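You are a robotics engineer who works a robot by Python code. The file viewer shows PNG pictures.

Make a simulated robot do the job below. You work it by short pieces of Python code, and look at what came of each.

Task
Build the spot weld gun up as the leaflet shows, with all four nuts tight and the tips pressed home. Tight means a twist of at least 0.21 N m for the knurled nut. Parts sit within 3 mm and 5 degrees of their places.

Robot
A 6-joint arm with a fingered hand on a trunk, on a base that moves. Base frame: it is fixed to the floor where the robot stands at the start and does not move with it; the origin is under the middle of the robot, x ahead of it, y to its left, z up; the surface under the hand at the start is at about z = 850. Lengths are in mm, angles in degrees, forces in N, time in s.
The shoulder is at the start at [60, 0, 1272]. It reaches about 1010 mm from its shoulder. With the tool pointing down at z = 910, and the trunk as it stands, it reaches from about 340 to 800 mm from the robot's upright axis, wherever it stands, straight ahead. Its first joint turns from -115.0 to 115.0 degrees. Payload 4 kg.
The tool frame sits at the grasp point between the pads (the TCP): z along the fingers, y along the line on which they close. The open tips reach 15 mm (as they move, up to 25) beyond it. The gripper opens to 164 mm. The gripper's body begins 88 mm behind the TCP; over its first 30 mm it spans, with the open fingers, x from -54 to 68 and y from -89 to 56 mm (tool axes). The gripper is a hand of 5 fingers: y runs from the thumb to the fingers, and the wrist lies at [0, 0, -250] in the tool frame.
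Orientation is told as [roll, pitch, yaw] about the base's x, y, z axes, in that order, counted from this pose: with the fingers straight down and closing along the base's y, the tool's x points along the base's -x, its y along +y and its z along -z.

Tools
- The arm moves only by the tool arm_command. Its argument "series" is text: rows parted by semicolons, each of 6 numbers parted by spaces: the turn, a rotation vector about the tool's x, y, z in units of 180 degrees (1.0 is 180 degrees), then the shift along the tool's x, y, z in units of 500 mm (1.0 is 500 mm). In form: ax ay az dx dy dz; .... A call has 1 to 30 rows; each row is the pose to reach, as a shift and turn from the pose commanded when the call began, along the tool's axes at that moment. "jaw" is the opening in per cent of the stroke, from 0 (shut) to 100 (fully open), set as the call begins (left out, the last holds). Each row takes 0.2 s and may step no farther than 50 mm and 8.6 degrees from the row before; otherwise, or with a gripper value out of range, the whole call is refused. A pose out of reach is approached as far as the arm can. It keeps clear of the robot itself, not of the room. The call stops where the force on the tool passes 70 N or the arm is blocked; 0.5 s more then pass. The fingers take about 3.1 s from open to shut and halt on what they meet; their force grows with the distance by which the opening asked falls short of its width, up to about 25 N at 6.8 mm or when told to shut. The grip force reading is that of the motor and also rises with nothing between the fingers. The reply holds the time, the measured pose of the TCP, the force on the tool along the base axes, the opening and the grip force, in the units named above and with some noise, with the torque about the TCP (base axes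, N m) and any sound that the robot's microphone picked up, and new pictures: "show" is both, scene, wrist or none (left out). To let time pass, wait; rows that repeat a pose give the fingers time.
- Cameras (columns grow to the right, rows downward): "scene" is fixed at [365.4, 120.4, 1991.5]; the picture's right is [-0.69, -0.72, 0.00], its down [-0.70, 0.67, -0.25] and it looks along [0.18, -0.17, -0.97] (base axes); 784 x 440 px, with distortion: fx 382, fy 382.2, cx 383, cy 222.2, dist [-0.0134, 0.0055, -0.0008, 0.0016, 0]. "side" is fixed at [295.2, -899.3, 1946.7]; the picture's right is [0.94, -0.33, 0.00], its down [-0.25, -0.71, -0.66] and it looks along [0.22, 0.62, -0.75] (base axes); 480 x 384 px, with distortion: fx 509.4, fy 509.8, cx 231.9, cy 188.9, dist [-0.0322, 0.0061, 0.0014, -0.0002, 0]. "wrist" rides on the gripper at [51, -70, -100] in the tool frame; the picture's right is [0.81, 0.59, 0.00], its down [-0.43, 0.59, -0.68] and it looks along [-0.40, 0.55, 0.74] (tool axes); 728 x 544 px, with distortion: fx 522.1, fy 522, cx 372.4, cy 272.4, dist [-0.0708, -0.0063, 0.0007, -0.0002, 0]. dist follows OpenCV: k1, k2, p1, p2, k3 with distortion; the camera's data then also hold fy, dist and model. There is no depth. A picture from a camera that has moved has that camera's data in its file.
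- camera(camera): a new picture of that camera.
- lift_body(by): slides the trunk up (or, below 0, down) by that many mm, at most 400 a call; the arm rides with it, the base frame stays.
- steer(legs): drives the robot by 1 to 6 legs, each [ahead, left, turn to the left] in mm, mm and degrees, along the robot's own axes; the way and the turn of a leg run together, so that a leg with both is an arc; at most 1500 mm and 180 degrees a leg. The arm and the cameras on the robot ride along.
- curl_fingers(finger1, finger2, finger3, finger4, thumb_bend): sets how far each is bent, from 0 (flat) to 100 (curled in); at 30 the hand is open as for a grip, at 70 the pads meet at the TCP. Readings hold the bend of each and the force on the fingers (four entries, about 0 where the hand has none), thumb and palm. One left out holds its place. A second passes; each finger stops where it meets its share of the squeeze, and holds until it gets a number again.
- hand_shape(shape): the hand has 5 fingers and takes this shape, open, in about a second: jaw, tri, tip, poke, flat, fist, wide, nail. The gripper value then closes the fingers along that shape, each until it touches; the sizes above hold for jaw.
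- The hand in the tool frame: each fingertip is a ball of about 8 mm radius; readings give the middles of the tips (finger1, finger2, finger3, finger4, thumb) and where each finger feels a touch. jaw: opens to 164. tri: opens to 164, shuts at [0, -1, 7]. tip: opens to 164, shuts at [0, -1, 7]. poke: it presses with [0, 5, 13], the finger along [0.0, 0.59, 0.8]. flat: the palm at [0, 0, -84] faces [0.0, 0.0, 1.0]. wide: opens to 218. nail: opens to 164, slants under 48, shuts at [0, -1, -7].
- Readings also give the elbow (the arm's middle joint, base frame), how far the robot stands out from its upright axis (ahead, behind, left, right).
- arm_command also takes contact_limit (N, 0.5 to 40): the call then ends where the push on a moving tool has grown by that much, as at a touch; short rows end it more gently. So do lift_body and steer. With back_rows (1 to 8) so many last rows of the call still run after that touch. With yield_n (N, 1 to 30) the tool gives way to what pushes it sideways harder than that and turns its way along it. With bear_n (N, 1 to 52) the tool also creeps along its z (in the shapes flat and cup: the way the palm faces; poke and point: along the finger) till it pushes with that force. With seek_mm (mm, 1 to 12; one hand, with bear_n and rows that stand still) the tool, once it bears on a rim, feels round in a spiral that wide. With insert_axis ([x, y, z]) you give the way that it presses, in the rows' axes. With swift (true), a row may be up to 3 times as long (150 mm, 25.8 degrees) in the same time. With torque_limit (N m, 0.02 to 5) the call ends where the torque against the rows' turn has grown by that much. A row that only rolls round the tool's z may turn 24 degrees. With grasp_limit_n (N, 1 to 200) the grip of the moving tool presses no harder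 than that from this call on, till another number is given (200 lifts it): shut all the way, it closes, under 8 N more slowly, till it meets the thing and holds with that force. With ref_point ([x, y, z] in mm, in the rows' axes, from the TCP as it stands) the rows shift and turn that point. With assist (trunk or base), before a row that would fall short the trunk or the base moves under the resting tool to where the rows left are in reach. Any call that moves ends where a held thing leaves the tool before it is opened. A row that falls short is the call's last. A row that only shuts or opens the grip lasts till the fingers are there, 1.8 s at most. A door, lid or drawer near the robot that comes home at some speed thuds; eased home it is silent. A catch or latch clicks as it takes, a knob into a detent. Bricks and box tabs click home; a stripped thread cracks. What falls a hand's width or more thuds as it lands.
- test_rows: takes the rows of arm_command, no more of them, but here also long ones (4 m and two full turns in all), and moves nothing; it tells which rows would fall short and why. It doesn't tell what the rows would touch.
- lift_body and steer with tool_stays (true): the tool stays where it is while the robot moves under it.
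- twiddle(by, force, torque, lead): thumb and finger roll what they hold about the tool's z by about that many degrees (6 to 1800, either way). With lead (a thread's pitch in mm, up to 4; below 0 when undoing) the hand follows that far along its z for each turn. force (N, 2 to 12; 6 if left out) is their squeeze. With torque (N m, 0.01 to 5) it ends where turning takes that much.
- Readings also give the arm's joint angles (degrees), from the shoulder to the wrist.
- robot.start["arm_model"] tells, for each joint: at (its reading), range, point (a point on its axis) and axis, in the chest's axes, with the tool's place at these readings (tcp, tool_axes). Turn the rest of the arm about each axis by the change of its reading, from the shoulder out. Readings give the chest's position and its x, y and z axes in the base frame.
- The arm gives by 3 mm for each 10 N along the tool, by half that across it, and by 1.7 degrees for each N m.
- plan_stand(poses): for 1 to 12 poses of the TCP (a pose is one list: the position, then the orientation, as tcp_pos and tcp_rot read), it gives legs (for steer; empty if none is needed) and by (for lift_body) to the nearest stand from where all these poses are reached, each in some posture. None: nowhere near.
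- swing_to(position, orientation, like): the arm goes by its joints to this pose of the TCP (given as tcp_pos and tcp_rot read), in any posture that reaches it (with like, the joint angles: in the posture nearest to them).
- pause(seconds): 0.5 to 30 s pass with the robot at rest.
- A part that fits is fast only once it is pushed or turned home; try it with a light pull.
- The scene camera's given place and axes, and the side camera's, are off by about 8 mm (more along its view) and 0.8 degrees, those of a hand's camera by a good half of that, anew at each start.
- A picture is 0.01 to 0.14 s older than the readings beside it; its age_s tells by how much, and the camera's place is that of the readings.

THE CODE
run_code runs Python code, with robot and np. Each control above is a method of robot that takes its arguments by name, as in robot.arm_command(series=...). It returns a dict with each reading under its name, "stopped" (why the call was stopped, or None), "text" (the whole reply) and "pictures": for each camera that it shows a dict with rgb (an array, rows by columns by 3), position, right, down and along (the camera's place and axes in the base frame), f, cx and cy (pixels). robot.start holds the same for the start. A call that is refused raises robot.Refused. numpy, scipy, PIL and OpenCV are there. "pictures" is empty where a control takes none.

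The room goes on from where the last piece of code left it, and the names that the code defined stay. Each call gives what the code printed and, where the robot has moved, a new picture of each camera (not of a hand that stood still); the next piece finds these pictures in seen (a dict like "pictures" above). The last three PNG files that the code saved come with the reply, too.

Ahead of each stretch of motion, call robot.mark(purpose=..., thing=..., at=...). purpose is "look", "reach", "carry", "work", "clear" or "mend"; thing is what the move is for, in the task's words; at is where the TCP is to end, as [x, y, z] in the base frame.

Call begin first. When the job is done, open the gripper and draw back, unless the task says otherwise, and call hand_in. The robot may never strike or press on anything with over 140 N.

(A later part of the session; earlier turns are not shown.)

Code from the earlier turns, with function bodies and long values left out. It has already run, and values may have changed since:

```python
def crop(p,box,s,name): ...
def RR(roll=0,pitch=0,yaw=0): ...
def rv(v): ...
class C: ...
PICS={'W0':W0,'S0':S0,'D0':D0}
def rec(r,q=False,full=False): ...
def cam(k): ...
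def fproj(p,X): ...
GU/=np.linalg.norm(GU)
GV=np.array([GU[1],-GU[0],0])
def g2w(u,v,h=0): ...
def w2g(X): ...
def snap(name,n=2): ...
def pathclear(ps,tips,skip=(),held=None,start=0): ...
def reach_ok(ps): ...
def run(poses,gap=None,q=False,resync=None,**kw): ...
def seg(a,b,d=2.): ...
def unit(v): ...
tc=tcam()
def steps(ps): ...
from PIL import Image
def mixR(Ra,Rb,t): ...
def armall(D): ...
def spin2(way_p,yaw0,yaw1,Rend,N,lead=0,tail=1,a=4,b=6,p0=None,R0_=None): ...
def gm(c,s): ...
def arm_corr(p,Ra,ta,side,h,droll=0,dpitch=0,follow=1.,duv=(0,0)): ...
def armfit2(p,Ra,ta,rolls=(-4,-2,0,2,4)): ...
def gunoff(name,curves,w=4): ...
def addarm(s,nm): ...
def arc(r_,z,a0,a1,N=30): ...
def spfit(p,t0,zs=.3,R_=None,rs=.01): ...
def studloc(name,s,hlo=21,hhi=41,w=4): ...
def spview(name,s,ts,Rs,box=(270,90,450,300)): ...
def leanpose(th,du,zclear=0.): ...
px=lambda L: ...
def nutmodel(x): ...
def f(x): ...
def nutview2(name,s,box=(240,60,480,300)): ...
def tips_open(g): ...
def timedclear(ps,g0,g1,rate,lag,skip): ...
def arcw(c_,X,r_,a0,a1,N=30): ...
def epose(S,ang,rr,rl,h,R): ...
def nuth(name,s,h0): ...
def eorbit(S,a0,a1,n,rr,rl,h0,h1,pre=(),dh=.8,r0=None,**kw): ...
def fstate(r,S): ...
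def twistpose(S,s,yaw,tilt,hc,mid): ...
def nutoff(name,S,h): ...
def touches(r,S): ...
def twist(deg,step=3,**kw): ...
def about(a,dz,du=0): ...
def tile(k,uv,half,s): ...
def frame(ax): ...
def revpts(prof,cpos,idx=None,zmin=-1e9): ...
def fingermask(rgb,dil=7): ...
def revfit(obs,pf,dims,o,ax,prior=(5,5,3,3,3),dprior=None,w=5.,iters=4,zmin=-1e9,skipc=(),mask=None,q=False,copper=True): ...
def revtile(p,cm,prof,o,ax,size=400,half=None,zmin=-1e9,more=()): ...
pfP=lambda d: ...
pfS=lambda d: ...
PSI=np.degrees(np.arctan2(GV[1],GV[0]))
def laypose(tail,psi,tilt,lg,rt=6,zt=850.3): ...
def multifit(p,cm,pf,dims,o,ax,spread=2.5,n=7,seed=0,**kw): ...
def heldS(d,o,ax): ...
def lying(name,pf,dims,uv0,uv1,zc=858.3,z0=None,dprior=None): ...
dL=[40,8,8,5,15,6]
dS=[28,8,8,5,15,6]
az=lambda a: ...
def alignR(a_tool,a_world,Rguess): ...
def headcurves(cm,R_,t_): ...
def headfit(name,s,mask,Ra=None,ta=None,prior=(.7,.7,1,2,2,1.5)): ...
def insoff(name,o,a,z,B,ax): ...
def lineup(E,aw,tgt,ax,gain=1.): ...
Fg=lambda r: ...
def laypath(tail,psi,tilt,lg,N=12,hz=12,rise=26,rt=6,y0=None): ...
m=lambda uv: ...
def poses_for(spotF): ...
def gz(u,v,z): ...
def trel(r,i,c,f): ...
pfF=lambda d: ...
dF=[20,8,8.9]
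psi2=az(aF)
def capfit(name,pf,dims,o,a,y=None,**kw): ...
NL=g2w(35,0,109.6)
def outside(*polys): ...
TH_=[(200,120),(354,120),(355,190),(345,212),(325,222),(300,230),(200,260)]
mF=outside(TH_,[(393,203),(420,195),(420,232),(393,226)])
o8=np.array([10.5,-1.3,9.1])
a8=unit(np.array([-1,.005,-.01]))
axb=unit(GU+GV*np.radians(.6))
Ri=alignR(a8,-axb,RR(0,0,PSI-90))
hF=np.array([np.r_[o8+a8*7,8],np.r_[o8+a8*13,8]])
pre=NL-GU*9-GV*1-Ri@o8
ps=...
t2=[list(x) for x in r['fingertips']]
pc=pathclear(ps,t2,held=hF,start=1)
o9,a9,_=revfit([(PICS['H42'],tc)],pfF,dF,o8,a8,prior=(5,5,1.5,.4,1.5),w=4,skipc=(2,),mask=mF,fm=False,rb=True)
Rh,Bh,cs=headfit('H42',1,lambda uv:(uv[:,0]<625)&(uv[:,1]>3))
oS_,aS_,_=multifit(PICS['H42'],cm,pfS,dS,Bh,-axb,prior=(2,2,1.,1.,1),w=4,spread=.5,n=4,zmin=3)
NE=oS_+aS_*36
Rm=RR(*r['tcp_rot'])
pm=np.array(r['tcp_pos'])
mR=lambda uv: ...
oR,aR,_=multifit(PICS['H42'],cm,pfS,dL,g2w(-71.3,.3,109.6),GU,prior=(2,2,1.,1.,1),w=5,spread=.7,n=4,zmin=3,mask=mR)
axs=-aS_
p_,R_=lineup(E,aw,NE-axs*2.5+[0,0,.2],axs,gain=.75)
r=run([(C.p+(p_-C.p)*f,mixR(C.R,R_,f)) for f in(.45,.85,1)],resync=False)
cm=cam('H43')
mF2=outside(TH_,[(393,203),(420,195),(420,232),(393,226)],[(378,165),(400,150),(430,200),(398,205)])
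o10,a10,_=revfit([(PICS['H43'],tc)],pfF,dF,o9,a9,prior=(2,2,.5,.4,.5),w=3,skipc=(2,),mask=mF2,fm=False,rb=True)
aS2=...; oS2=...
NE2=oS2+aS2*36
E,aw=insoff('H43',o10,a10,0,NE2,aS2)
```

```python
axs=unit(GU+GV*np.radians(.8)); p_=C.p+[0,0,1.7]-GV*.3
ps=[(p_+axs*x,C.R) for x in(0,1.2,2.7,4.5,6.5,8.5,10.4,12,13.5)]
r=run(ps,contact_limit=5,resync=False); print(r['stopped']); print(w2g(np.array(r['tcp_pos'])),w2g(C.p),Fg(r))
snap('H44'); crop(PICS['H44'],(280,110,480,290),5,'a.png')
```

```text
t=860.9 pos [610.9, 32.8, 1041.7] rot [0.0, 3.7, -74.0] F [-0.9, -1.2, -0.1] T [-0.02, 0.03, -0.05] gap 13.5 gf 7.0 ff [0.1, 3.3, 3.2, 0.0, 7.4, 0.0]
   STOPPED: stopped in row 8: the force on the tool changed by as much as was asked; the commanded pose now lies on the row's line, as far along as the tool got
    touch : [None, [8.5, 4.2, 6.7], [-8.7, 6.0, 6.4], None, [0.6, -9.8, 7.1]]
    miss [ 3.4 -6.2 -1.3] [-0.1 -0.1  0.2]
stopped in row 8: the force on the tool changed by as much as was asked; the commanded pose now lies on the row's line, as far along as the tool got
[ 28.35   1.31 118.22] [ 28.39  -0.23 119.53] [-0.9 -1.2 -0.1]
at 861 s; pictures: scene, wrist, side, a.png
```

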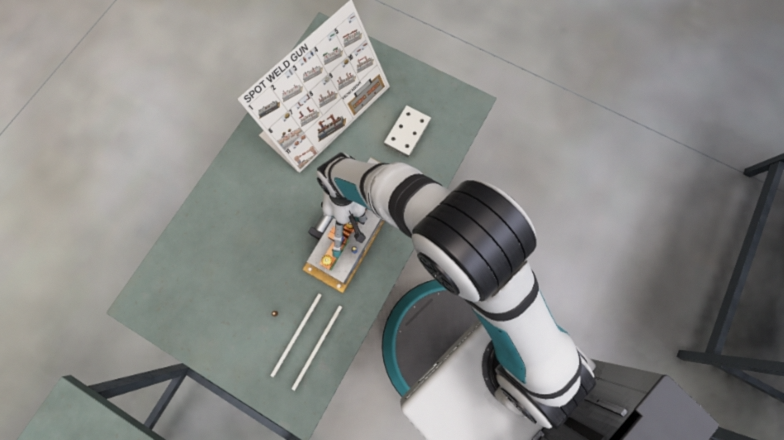

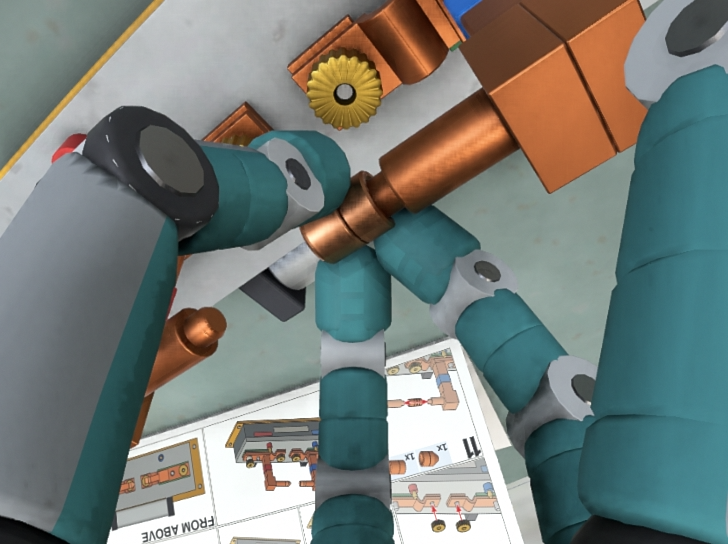

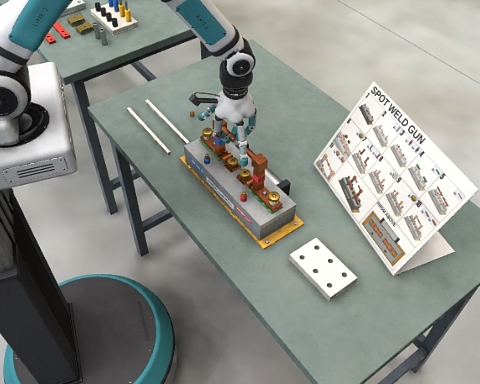

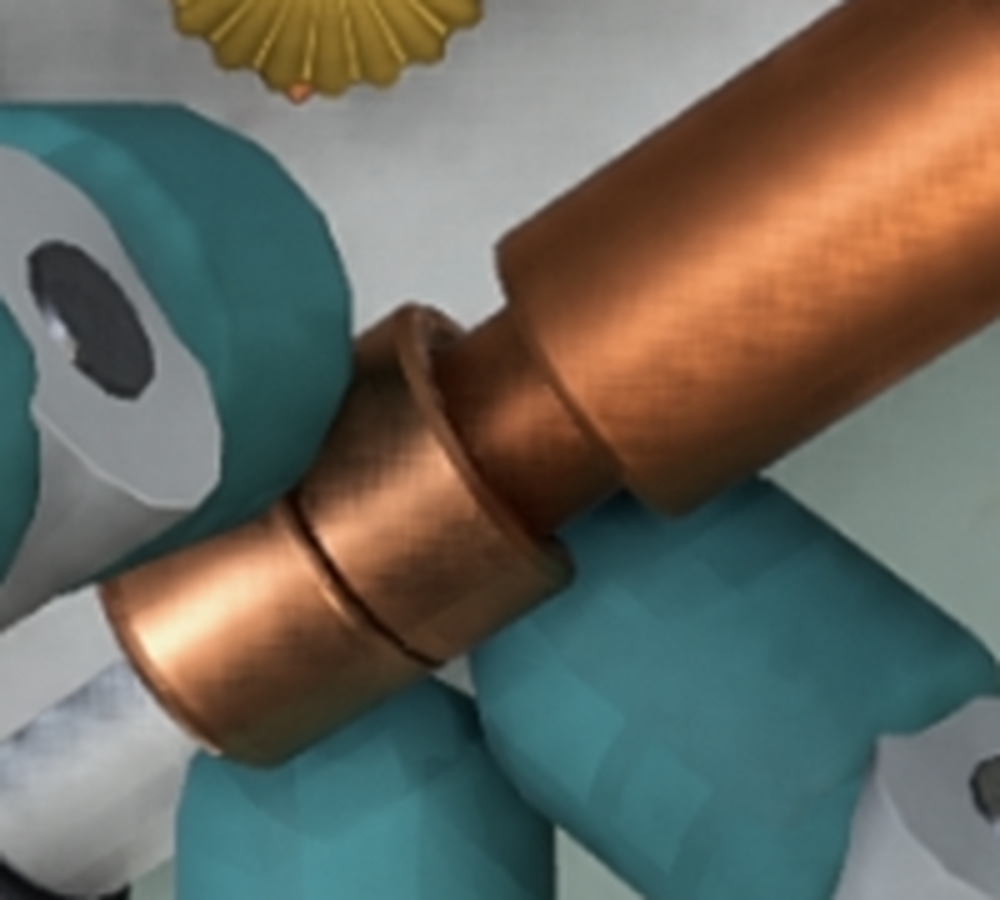

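```python
robot.mark(purpose='work',thing='flat tip',at=[float(x) for x in C.p+axs*5])
p_=C.p.copy()
r=run([(p_+axs*x,C.R) for x in(1.5,3,4.5,6,7.5,7.5)],resync=False); print(r['stopped']); print(w2g(np.array(r['tcp_pos'])),w2g(C.p),Fg(r),r['fingertips'])
snap('H45'); crop(PICS['H45'],(280,110,480,290),5,'a.png')
```

```text
t=862.2 pos [609.4, 37.5, 1042.5] rot [0.1, 3.6, -73.9] F [1.0, -6.0, -1.2] T [-0.07, -0.01, 0.03] gap 14.2 gf 6.4 ff [0.0, 3.5, 3.5, 0.0, 7.3, 0.0]
    touch : [None, [8.3, 6.3, 6.6], [-10.0, 5.9, 5.2], None, [-0.1, -9.3, 6.2]]
    miss [ 2.1 -2.1 -0.5] [-0.1 -0.2  0.3]
None
[ 33.28   1.26 119.02] [ 35.89  -0.13 119.53] [-6.  -0.8 -1.2] [[98.6, -32.0, 1.0], [8.0, 10.7, 7.2], [-9.4, 11.6, 5.8], [-88.6, -28.2, 5.5], [0.6, -14.7, 5.7]]
at 862 s; pictures: scene, wrist, side, a.png
```

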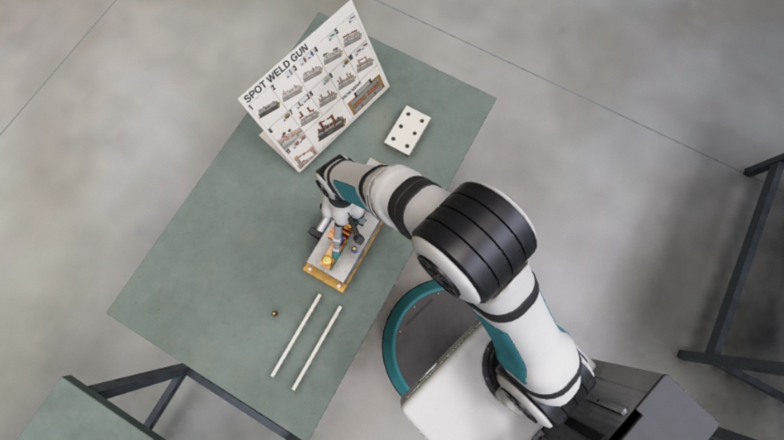

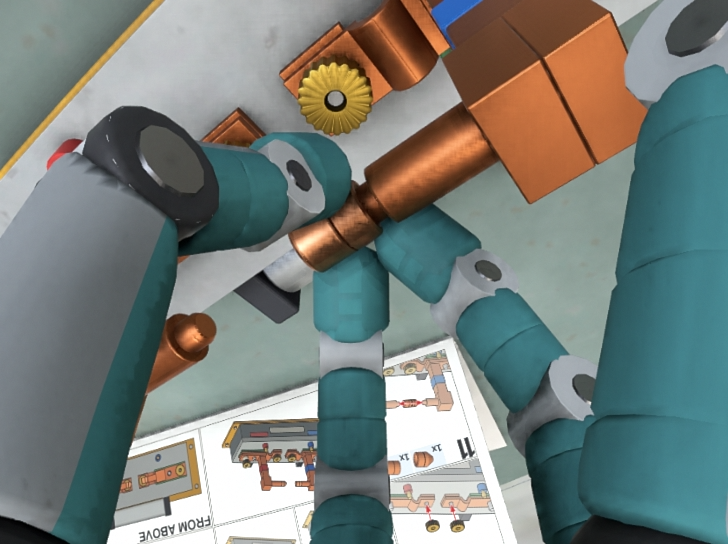

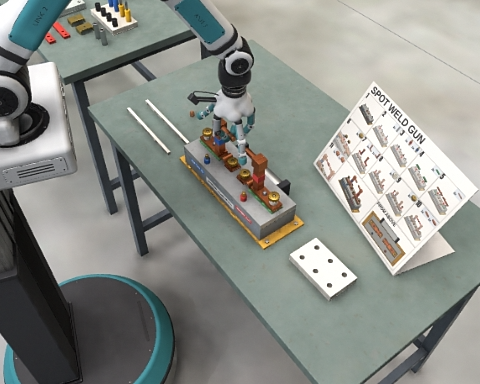

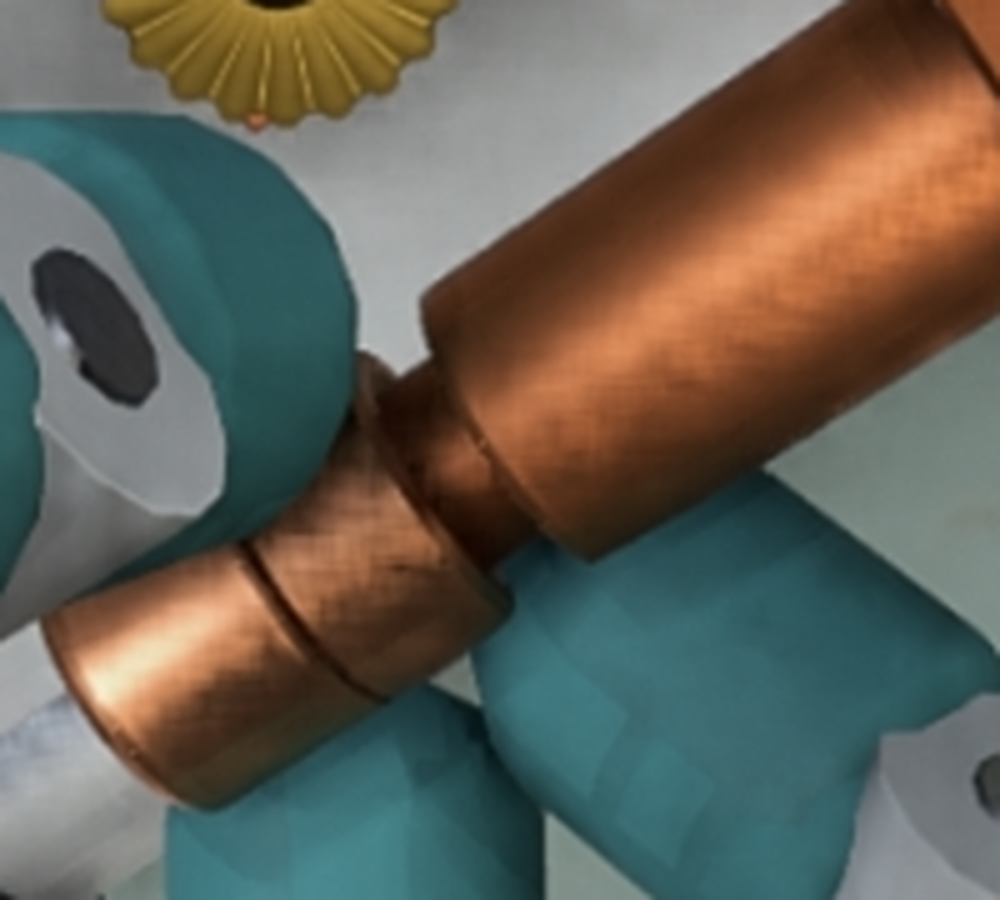

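```python
p_=C.p.copy()
r=run([(p_-axs*x,C.R) for x in(2.5,4.8,6.3,6.3)],resync=False); print(w2g(np.array(r['tcp_pos'])),w2g(C.p),Fg(r),r['mean force'] if 'mean force' in r else '')
snap('H46'); crop(PICS['H46'],(280,110,480,290),5,'a.png')
```

```text
t=863.3 pos [610.6, 34.3, 1042.5] rot [0.0, 3.7, -74.0] F [-1.4, 1.8, 2.4] T [0.03, 0.06, -0.02] gap 14.3 gf 7.0 ff [0.0, 4.2, 3.4, 0.1, 7.7, 0.0]
    touch : [None, [9.2, 5.0, 7.1], [-7.8, 6.8, 5.3], None, [-0.5, -9.8, 6.1]]
    miss [ 1.5  0.8 -0.5] [-0.1 -0.1  0.2]
[ 29.87   1.46 119.02] [ 29.59  -0.22 119.53] [ 2.1 -0.8  2.4]
at 863 s; pictures: scene, wrist, side, a.png
```

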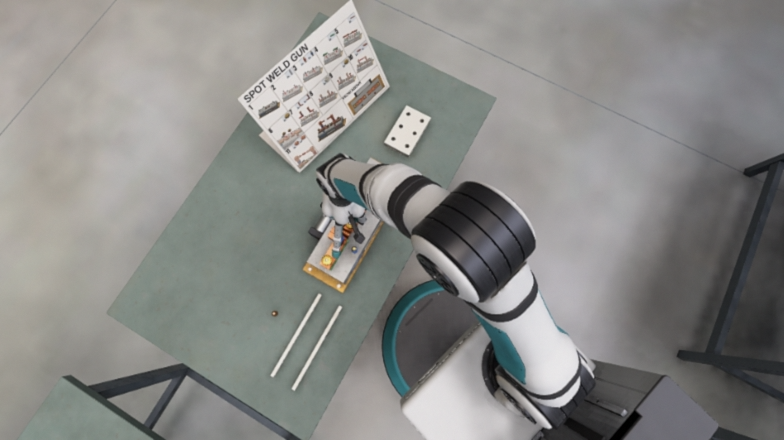

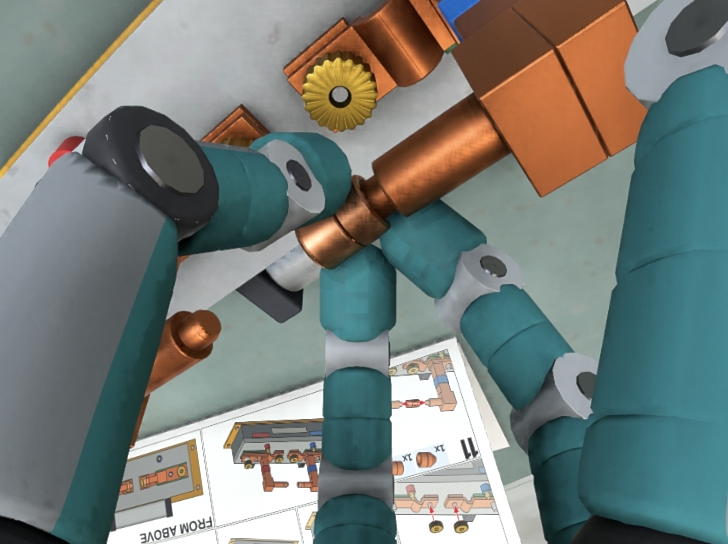

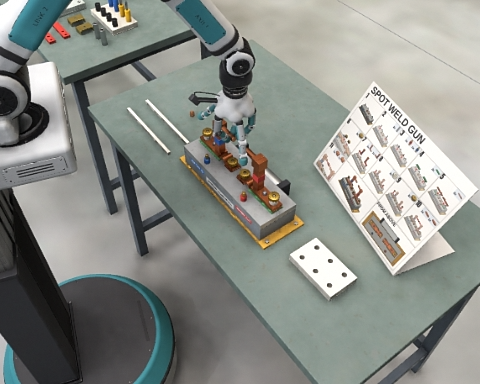

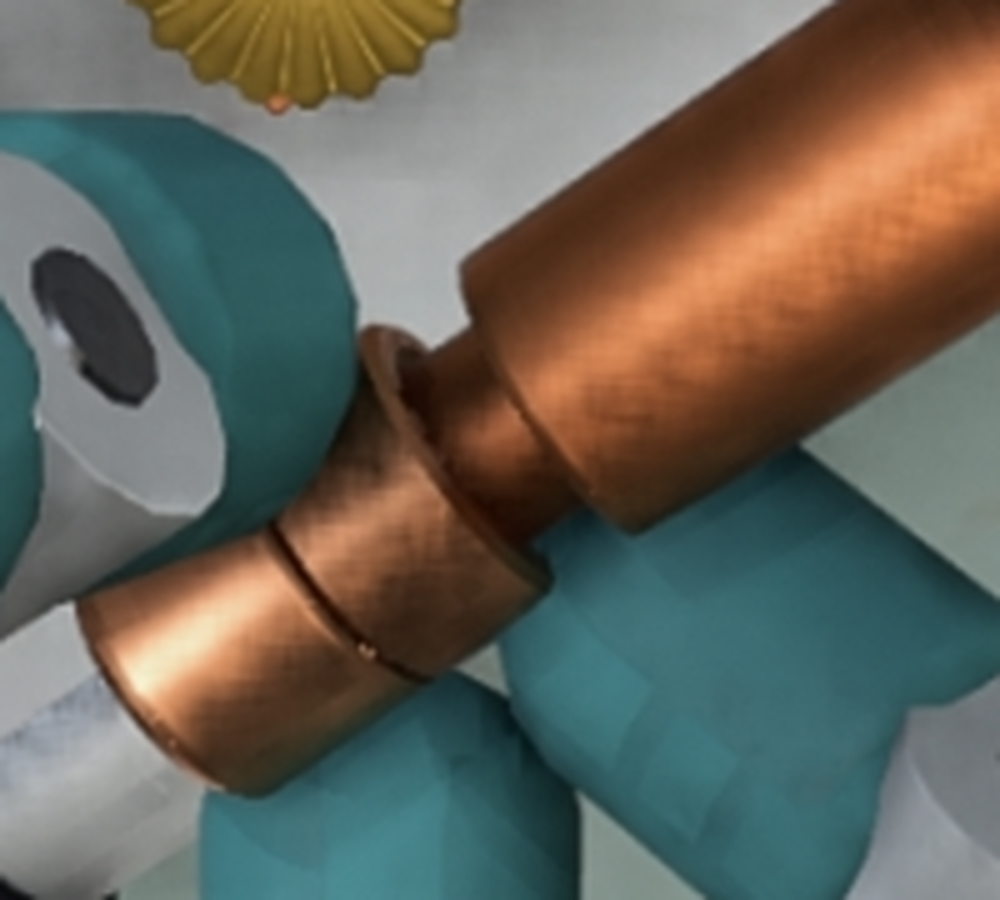

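```python
T_=[]; FIT={}
for k,o0,a0 in[('H44',[9.8,-2,9.4],[-1,0,-.08]),('H45',[6,-2,9.4],[-1,.05,-.12]),('H46',[8,-2,9.6],[-1,.06,-.15])]:
    Rk=RR(*PICS[k]['r']['tcp_rot']); pk=np.array(PICS[k]['r']['tcp_pos'])
    oS3,aS3,_=multifit(PICS[k],tc,pfS,dS,Rk.T@(g2w(70.7,.2,109.5)-pk),Rk.T@-axs,prior=(.3,.3,1.,1.,1),w=5,spread=.7,n=4,zmin=3,mask=lambda uv:uv[:,0]>fproj(tc,np.array(o0,float))[0,0]+12,skipc=(7,8,9))
    c0=fproj(tc,np.array(o0,float))[0]
    m_=outside(TH_,[c0+[-8,-24],c0+[20,-40],c0+[45,10],c0+[14,22]])
    o_,a_,_=multifit(PICS[k],tc,pfF,dF,o0,a0,prior=(6,6,.7,.7,2),w=4,spread=.6,n=5,skipc=(2,),mask=m_,fm=False,rb=True)
    FIT[k]=(o_,a_,oS3,aS3); print(k,'mouth-shoulder',(o_-(oS3+aS3*28)).round(1),'tilt y,z',np.degrees(a_-aS3)[1:].round(1))
    T_.append(revtile(PICS[k],tc,pfF(dF),o_,a_,480,half=70,more=[(tc,seg(oS3+aS3*10,oS3+aS3*60,1.),(255,0,255))]))
Image.fromarray(np.hstack(T_)).save('a.png')
```

```text
revfit n 76 o [42.42 -2.1  11.86] ax [-1.    0.01 -0.07] dims [28.  8.  8.  5. 15.  6.] med 0.17 sd [0.26 0.31 0.41 0.23 0.15]
revfit n 96 o [ 9.14 -1.74 10.11] ax [-0.99 -0.02 -0.09] dims [20.   8.   8.9] med 0.54 sd [0.86 0.74 0.47 0.29 0.19]
H44 mouth-shoulder [-5.3  0.1  0.1] tilt y,z [-1.7 -1.6]
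revfit n 63 o [37.65 -1.56 12.5 ] ax [-1.    0.01 -0.06] dims [28.  8.  8.  5. 15.  6.] med 0.19 sd [0.3  0.33 0.45 0.25 0.2 ]
revfit n 87 o [ 5.49 -1.67 10.06] ax [-0.98 -0.04 -0.18] dims [20.   8.   8.9] med 0.51 sd [1.21 0.81 0.43 0.33 0.16]
H45 mouth-shoulder [-4.2 -0.3 -0.6] tilt y,z [-2.8 -6.7]
revfit n 65 o [40.58 -2.37 11.59] ax [-1.    0.01 -0.07] dims [28.  8.  8.  5. 15.  6.] med 0.21 sd [0.26 0.31 0.44 0.24 0.17]
revfit n 103 o [ 7.79 -2.18  9.69] ax [-0.99  0.03 -0.15] dims [20.   8.   8.9] med 0.44 sd [0.78 0.78 0.39 0.26 0.16]
H46 mouth-shoulder [-4.8 -0.1 -0.1] tilt y,z [ 1. -5.]
at 863 s; pictures: a.png
```

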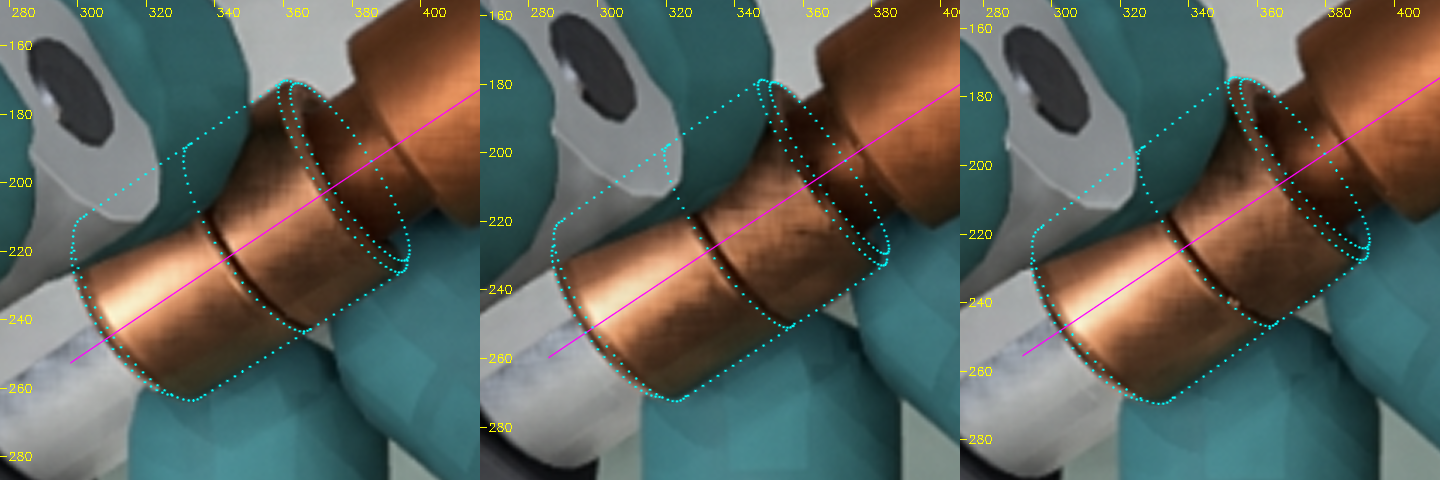

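```python
mouth=C.p+C.R@np.array([7.8,-2.2,9.7]); D=rv([0,0,-2.5])
p_=mouth+D@(C.p-mouth)+axs*2.8; R_=D@C.R
r=run([((C.p+p_)/2,mixR(C.R,R_,.5)),(p_,R_)],resync=False); print(Fg(r))
r=robot.curl_fingers(finger4=67); rec(r); print(Fg(r),r['bend'],r['fingertips'][3])
snap('H47'); crop(PICS['H47'],(150,130,450,370),3.5,'a.png')
```

```text
t=864.1 pos [608.0, 35.6, 1041.8] rot [-0.2, 3.9, -76.8] F [1.1, -1.9, -0.3] T [-0.04, 0.03, 0.03] gap 14.4 gf 7.0 ff [0.0, 3.4, 3.7, 0.1, 7.5, 0.0]
    touch : [None, [9.2, 4.8, 7.7], [-9.5, 6.2, 5.9], None, [0.1, -8.7, 5.4]]
    miss [ 0.  -0.4 -1.2] [ 0.1  0.2 -0.1]
[-2.1  0.5 -0.3]
t=865.1 pos [607.8, 35.7, 1041.9] rot [-0.2, 3.9, -76.8] F [-0.7, -2.6, 0.1] T [-0.03, -0.01, 0.03] gap 85.7 gf 7.2 ff [0.1, 3.0, 4.0, 0.0, 7.3, 0.0]
    mean force : [0.04, -1.83, -0.03]
    touch : [None, [7.6, 5.8, 6.8], [-8.7, 5.5, 6.0], None, [-0.1, -8.6, 6.3]]
[-2.3 -1.4  0.1] [17.0, 67.0, 66.0, 34.0, 66.0] [-77.4, -24.8, 8.8]
at 865 s; pictures: scene, wrist, side, a.png
```

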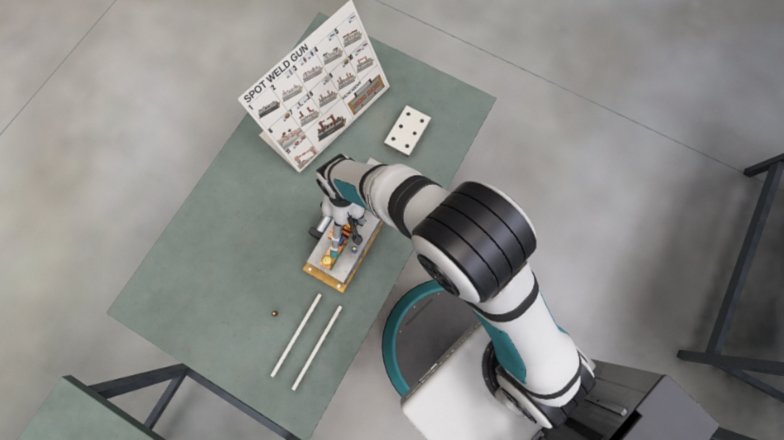

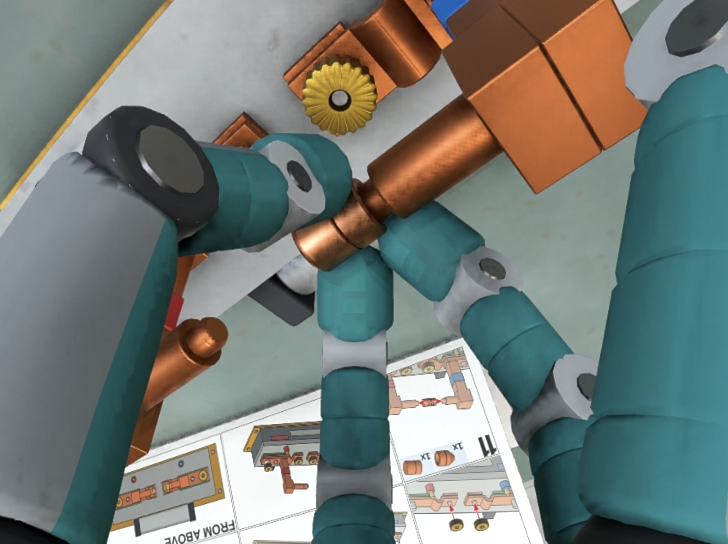

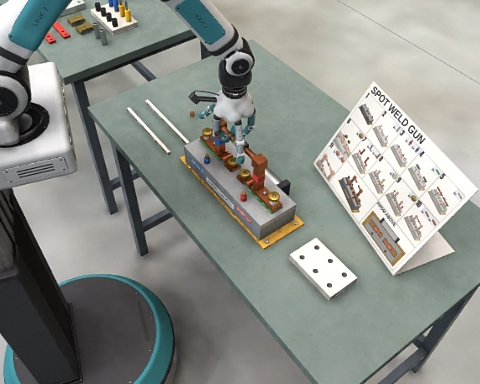

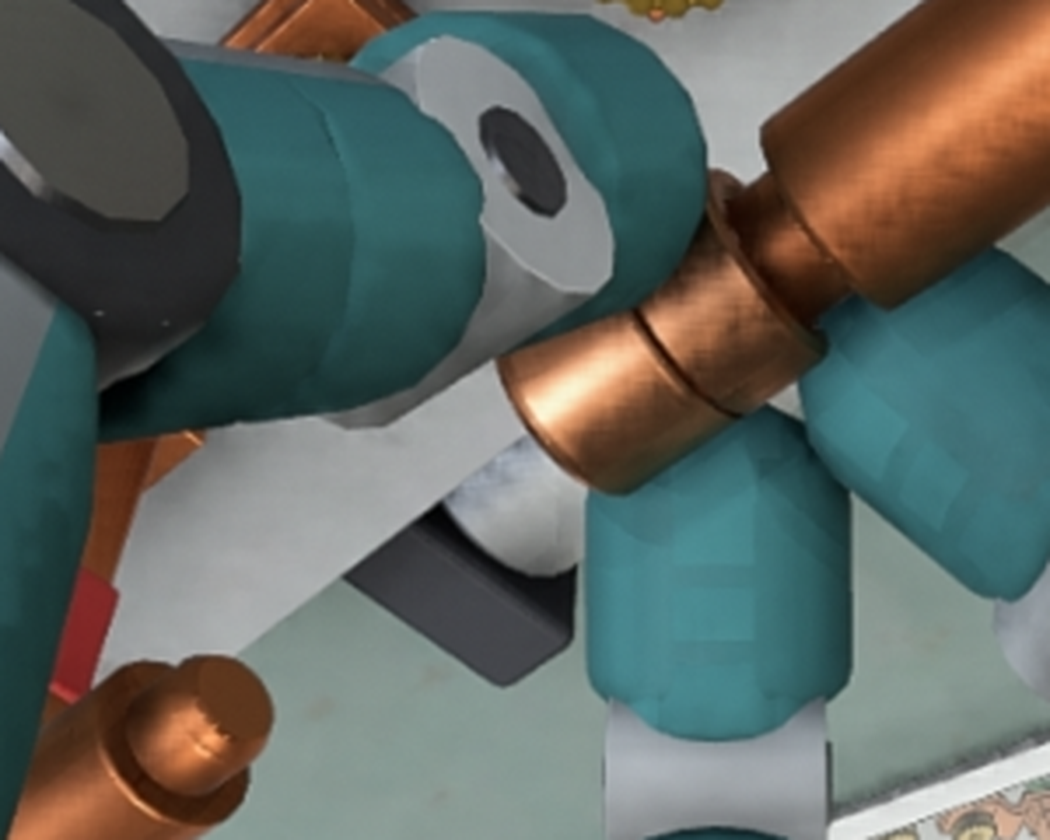

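```python
r=robot.pause(seconds=2); rec(r); print(Fg(r),r['bend'],r['fingertips'][3])
snap('H48',1); crop(PICS['H48'],(150,130,450,370),3.5,'a.png')
```

```text
t=867.1 pos [607.8, 35.7, 1041.8] rot [-0.2, 3.9, -76.8] F [-0.8, -2.0, 0.9] T [-0.02, -0.01, 0.02] gap 85.7 gf 7.1 ff [0.0, 2.8, 4.0, 0.0, 7.2, 0.0]
    mean force : [-0.3, -1.88, -0.06]
    touch : [None, [8.7, 5.7, 7.5], [-8.5, 6.2, 6.1], None, [0.0, -9.4, 5.8]]
[-1.7 -1.4  0.9] [17.0, 67.0, 66.0, 35.0, 66.0] [-76.6, -23.8, 9.7]
at 867 s; pictures: scene, wrist, side, a.png
```

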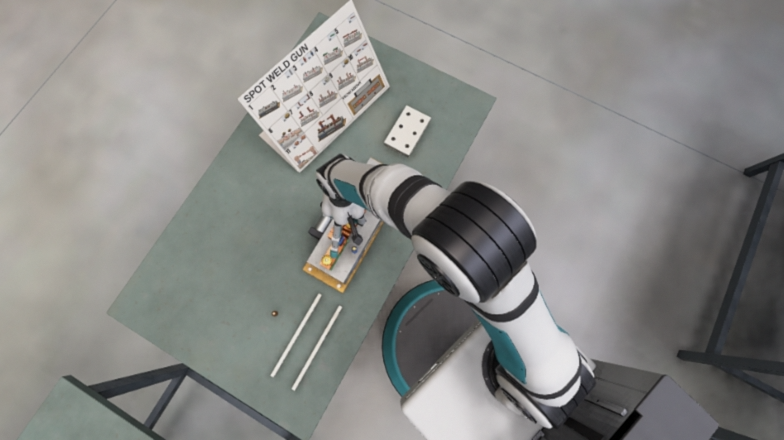

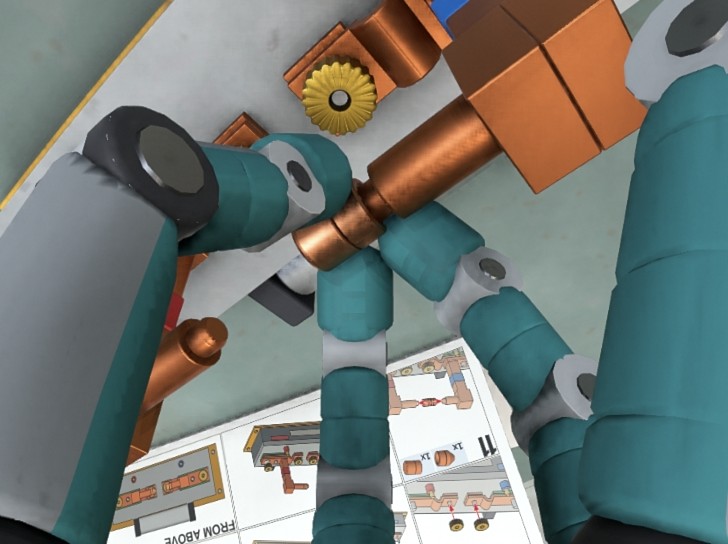

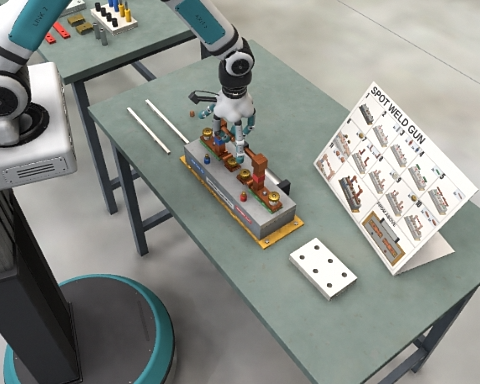

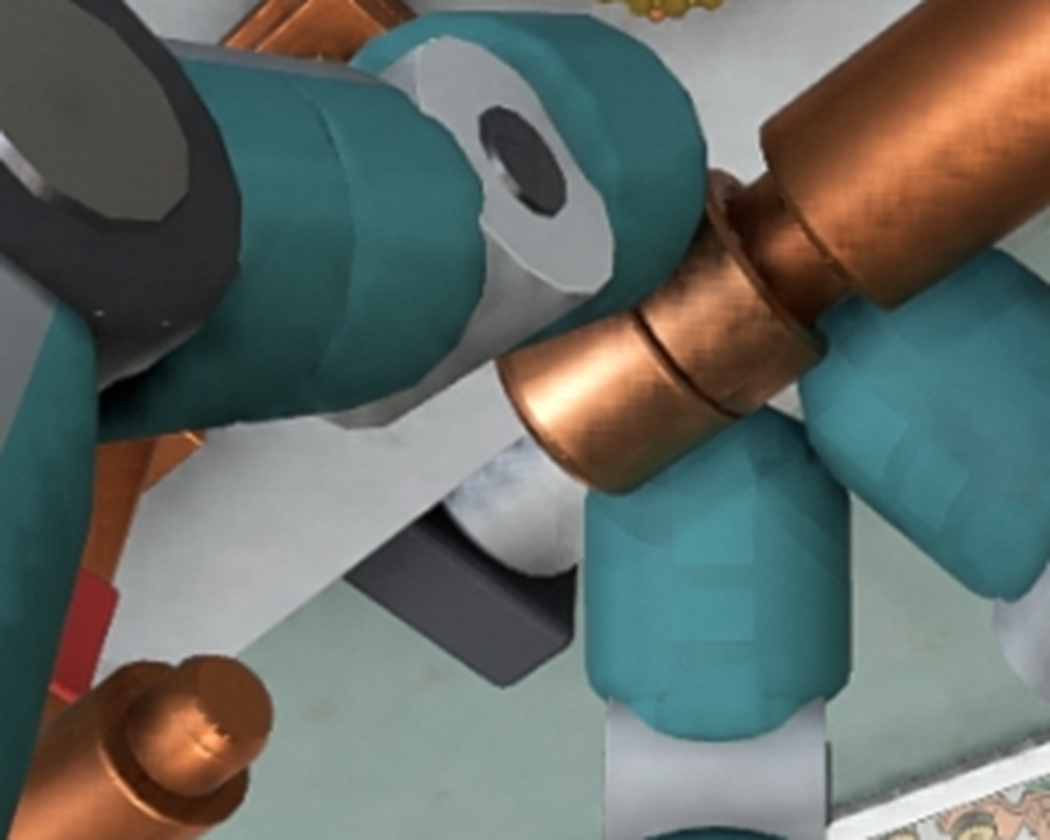

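```python
for i in range(5):
    r=robot.curl_fingers(finger4=67); rec(r,True); print(Fg(r),r['bend'],r['fingertips'][3],r['finger forces'],r['touch'][3])
    if r['finger forces'][3]>.7 or r['finger forces'][4]<4 or r['bend'][3]>55: break
snap('H49',1); crop(PICS['H49'],(150,130,450,370),3.5,'a.png')
```

```text
[-1.6 -1.3 -0.7] [17.0, 67.0, 66.0, 39.0, 66.0] [-66.0, -21.4, 11.9] [0.0, 2.8, 3.9, 0.0, 7.3, 0.0] None
[-1.8 -1.2  0.3] [17.0, 67.0, 66.0, 46.0, 66.0] [-52.7, -16.5, 12.6] [0.1, 2.8, 3.9, 0.0, 7.3, 0.1] None
[-1.4 -0.8  0. ] [17.0, 67.0, 66.0, 51.0, 66.0] [-42.2, -14.2, 12.8] [0.1, 2.9, 3.8, 0.1, 7.4, 0.0] None
[-1.  -1.1  0.4] [17.0, 67.0, 66.0, 55.0, 66.0] [-34.0, -11.5, 11.4] [0.0, 2.9, 3.7, 0.0, 7.9, 0.0] None
[-0.9 -1.2  0.3] [17.0, 67.0, 66.0, 59.0, 66.0] [-25.5, -8.2, 9.7] [0.0, 3.1, 3.7, 0.1, 7.8, 0.0] None
at 872 s; pictures: scene, wrist, side, a.png
```

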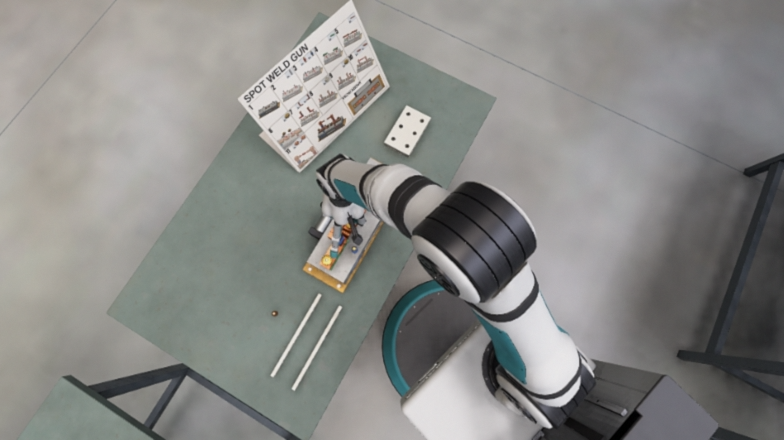

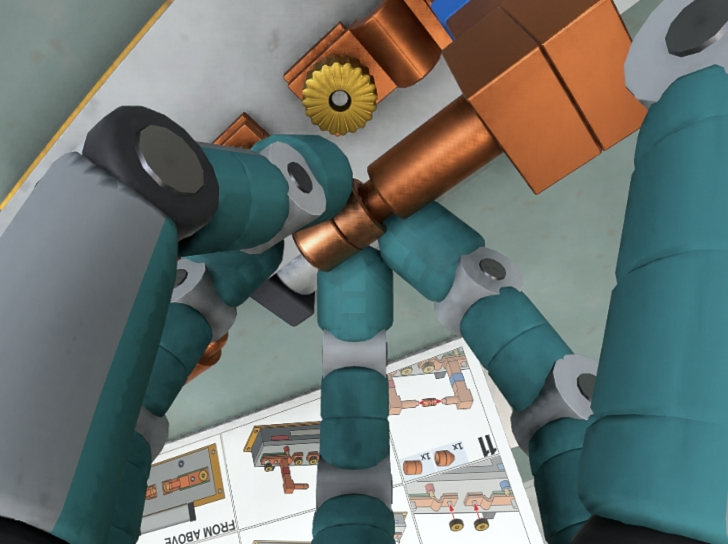

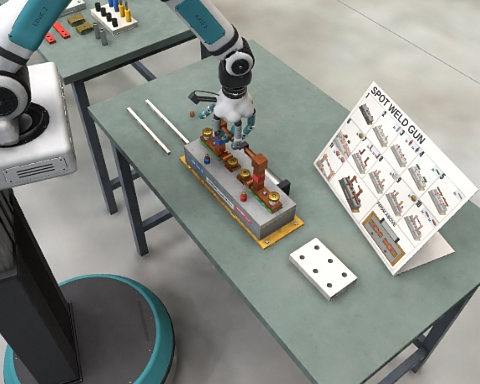

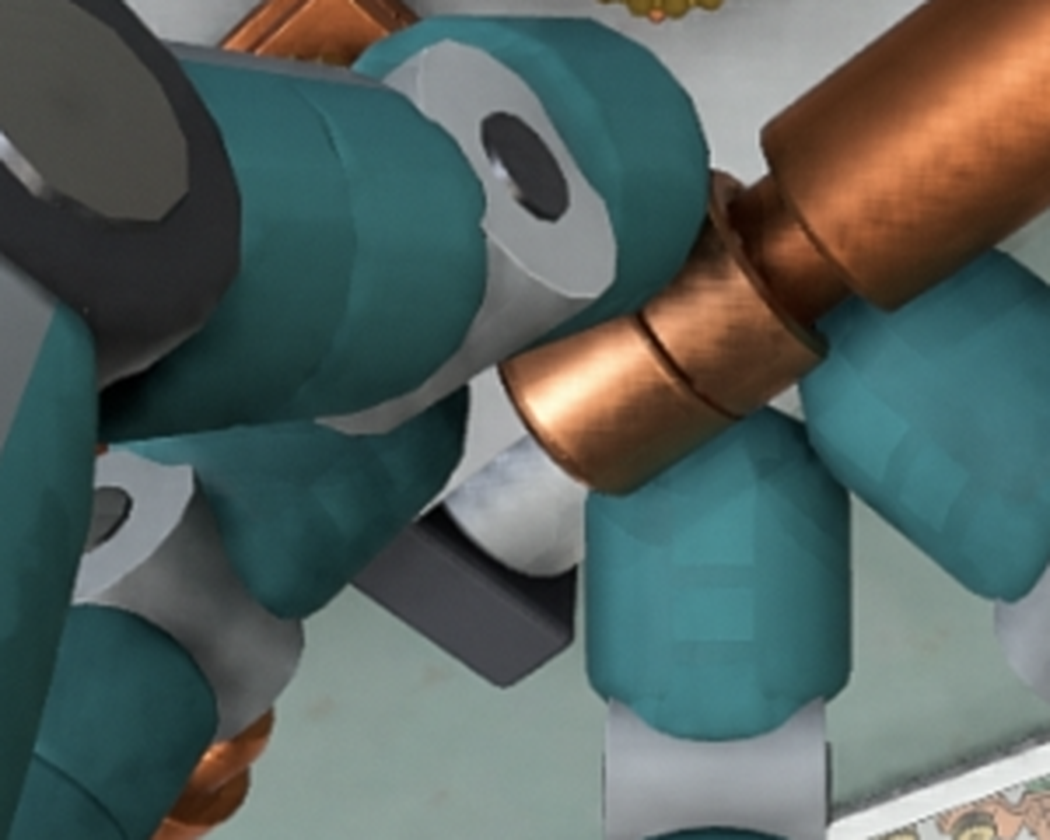

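```python
for i in range(3):
    r=robot.curl_fingers(finger4=70); rec(r,True); print(Fg(r),r['bend'],r['fingertips'][3],r['finger forces'],r['touch'])
    if r['finger forces'][3]>.7 or r['finger forces'][4]<4: break
snap('H50',2); crop(PICS['H50'],(200,130,450,330),4,'a.png')
```

```text
[-1.6 -2.1  0.2] [17.0, 67.0, 66.0, 62.0, 66.0] [-21.7, -7.4, 10.0] [0.1, 3.0, 3.7, 0.2, 7.9, 0.1] [None, [7.7, 5.8, 6.8], [-9.5, 6.3, 6.3], None, [0.1, -9.2, 6.3]]
[-1.7 -1.8  0.7] [17.0, 67.0, 66.0, 62.0, 66.0] [-20.2, -6.9, 10.9] [0.0, 3.1, 3.0, 0.9, 7.5, 0.0] [None, [7.9, 5.8, 6.8], [-9.1, 7.1, 6.3], [-13.3, -5.7, 11.1], [-0.3, -9.4, 5.9]]
at 874 s; pictures: scene, wrist, side, a.png
```

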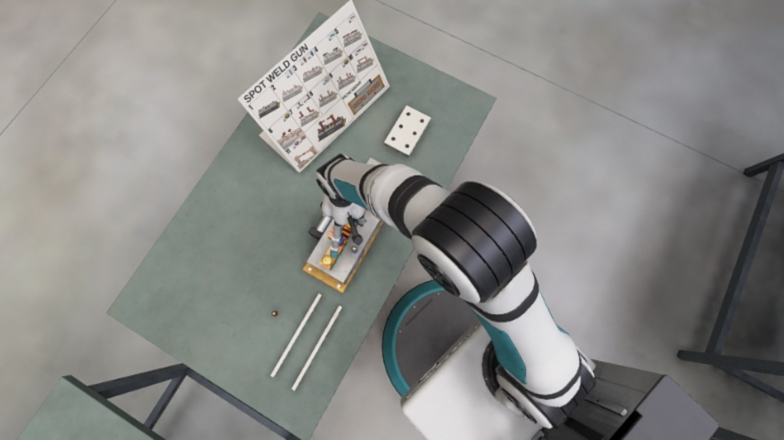

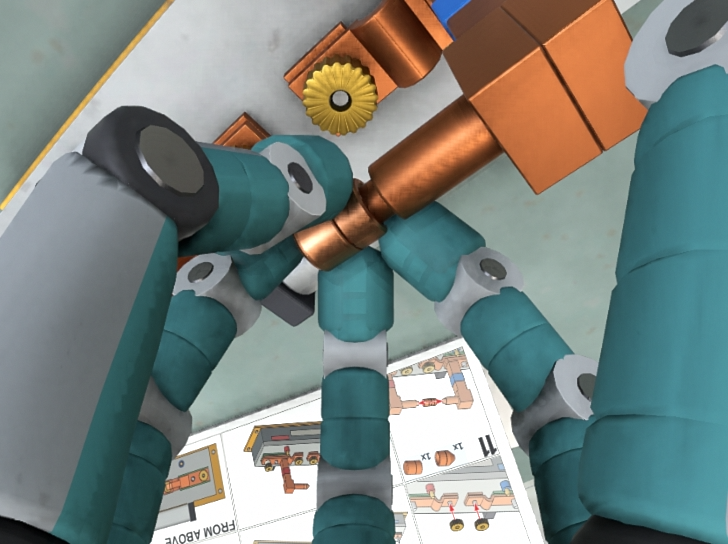

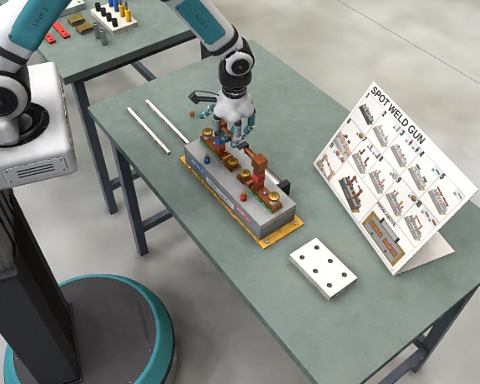

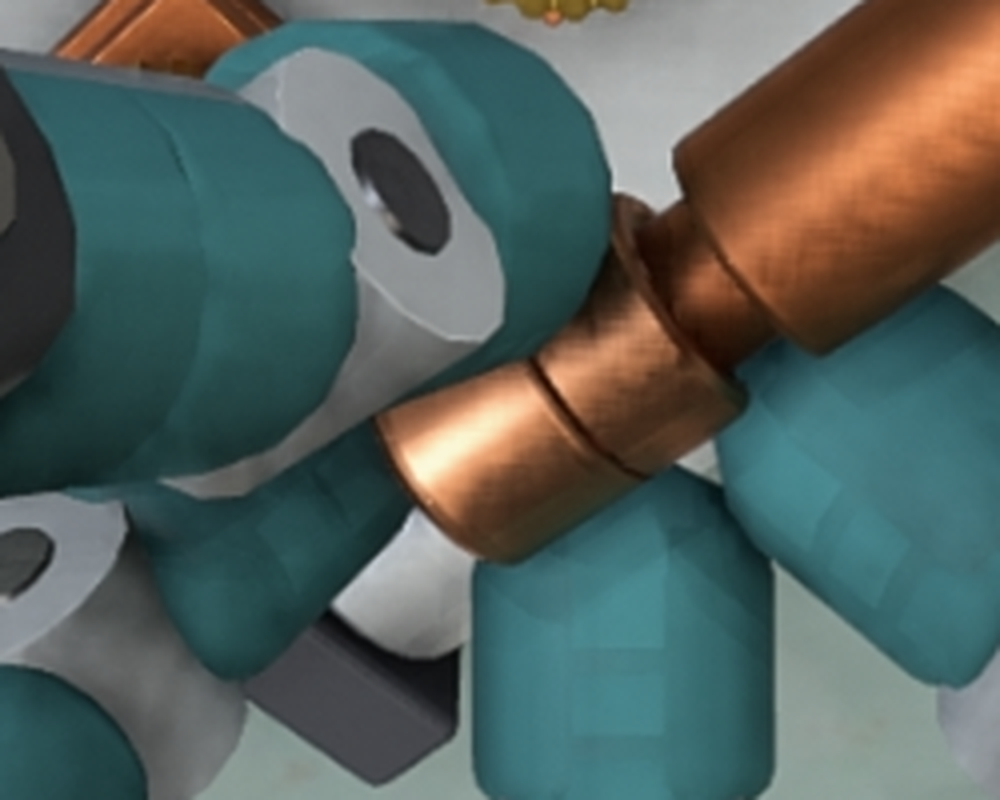

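```python
p_=C.p.copy()
r=run([(p_+axs*x-[0,0,z],C.R) for x,z in[(1.5,.2),(3,.4),(4.5,.6),(6,.7),(6,.7)]],resync=False); print(w2g(np.array(r['tcp_pos'])),w2g(C.p),Fg(r),r['fingertips'][3],r['bend'])
snap('H51'); crop(PICS['H51'],(200,130,450,330),4,'a.png')
```

```text
t=874.8 pos [607.5, 37.7, 1042.3] rot [-0.2, 3.8, -76.8] F [0.1, -8.6, 0.1] T [-0.06, 0.01, 0.01] gap 85.9 gf 7.1 ff [0.0, 3.5, 2.6, 2.3, 6.8, 0.0]
    touch : [None, [8.5, 6.6, 7.0], [-10.6, 6.5, 7.0], [-15.3, -6.0, 12.6], [-0.2, -8.6, 5.2]]
    miss [ 1.2 -4.1 -0. ] [-0.   0.2 -0.1]
[ 34.03  -0.49 118.82] [ 38.31  -0.47 118.83] [-8.2 -2.4  0.1] [-21.7, -6.9, 9.9] [17.0, 68.0, 66.0, 61.0, 66.0]
at 875 s; pictures: scene, wrist, side, a.png
```

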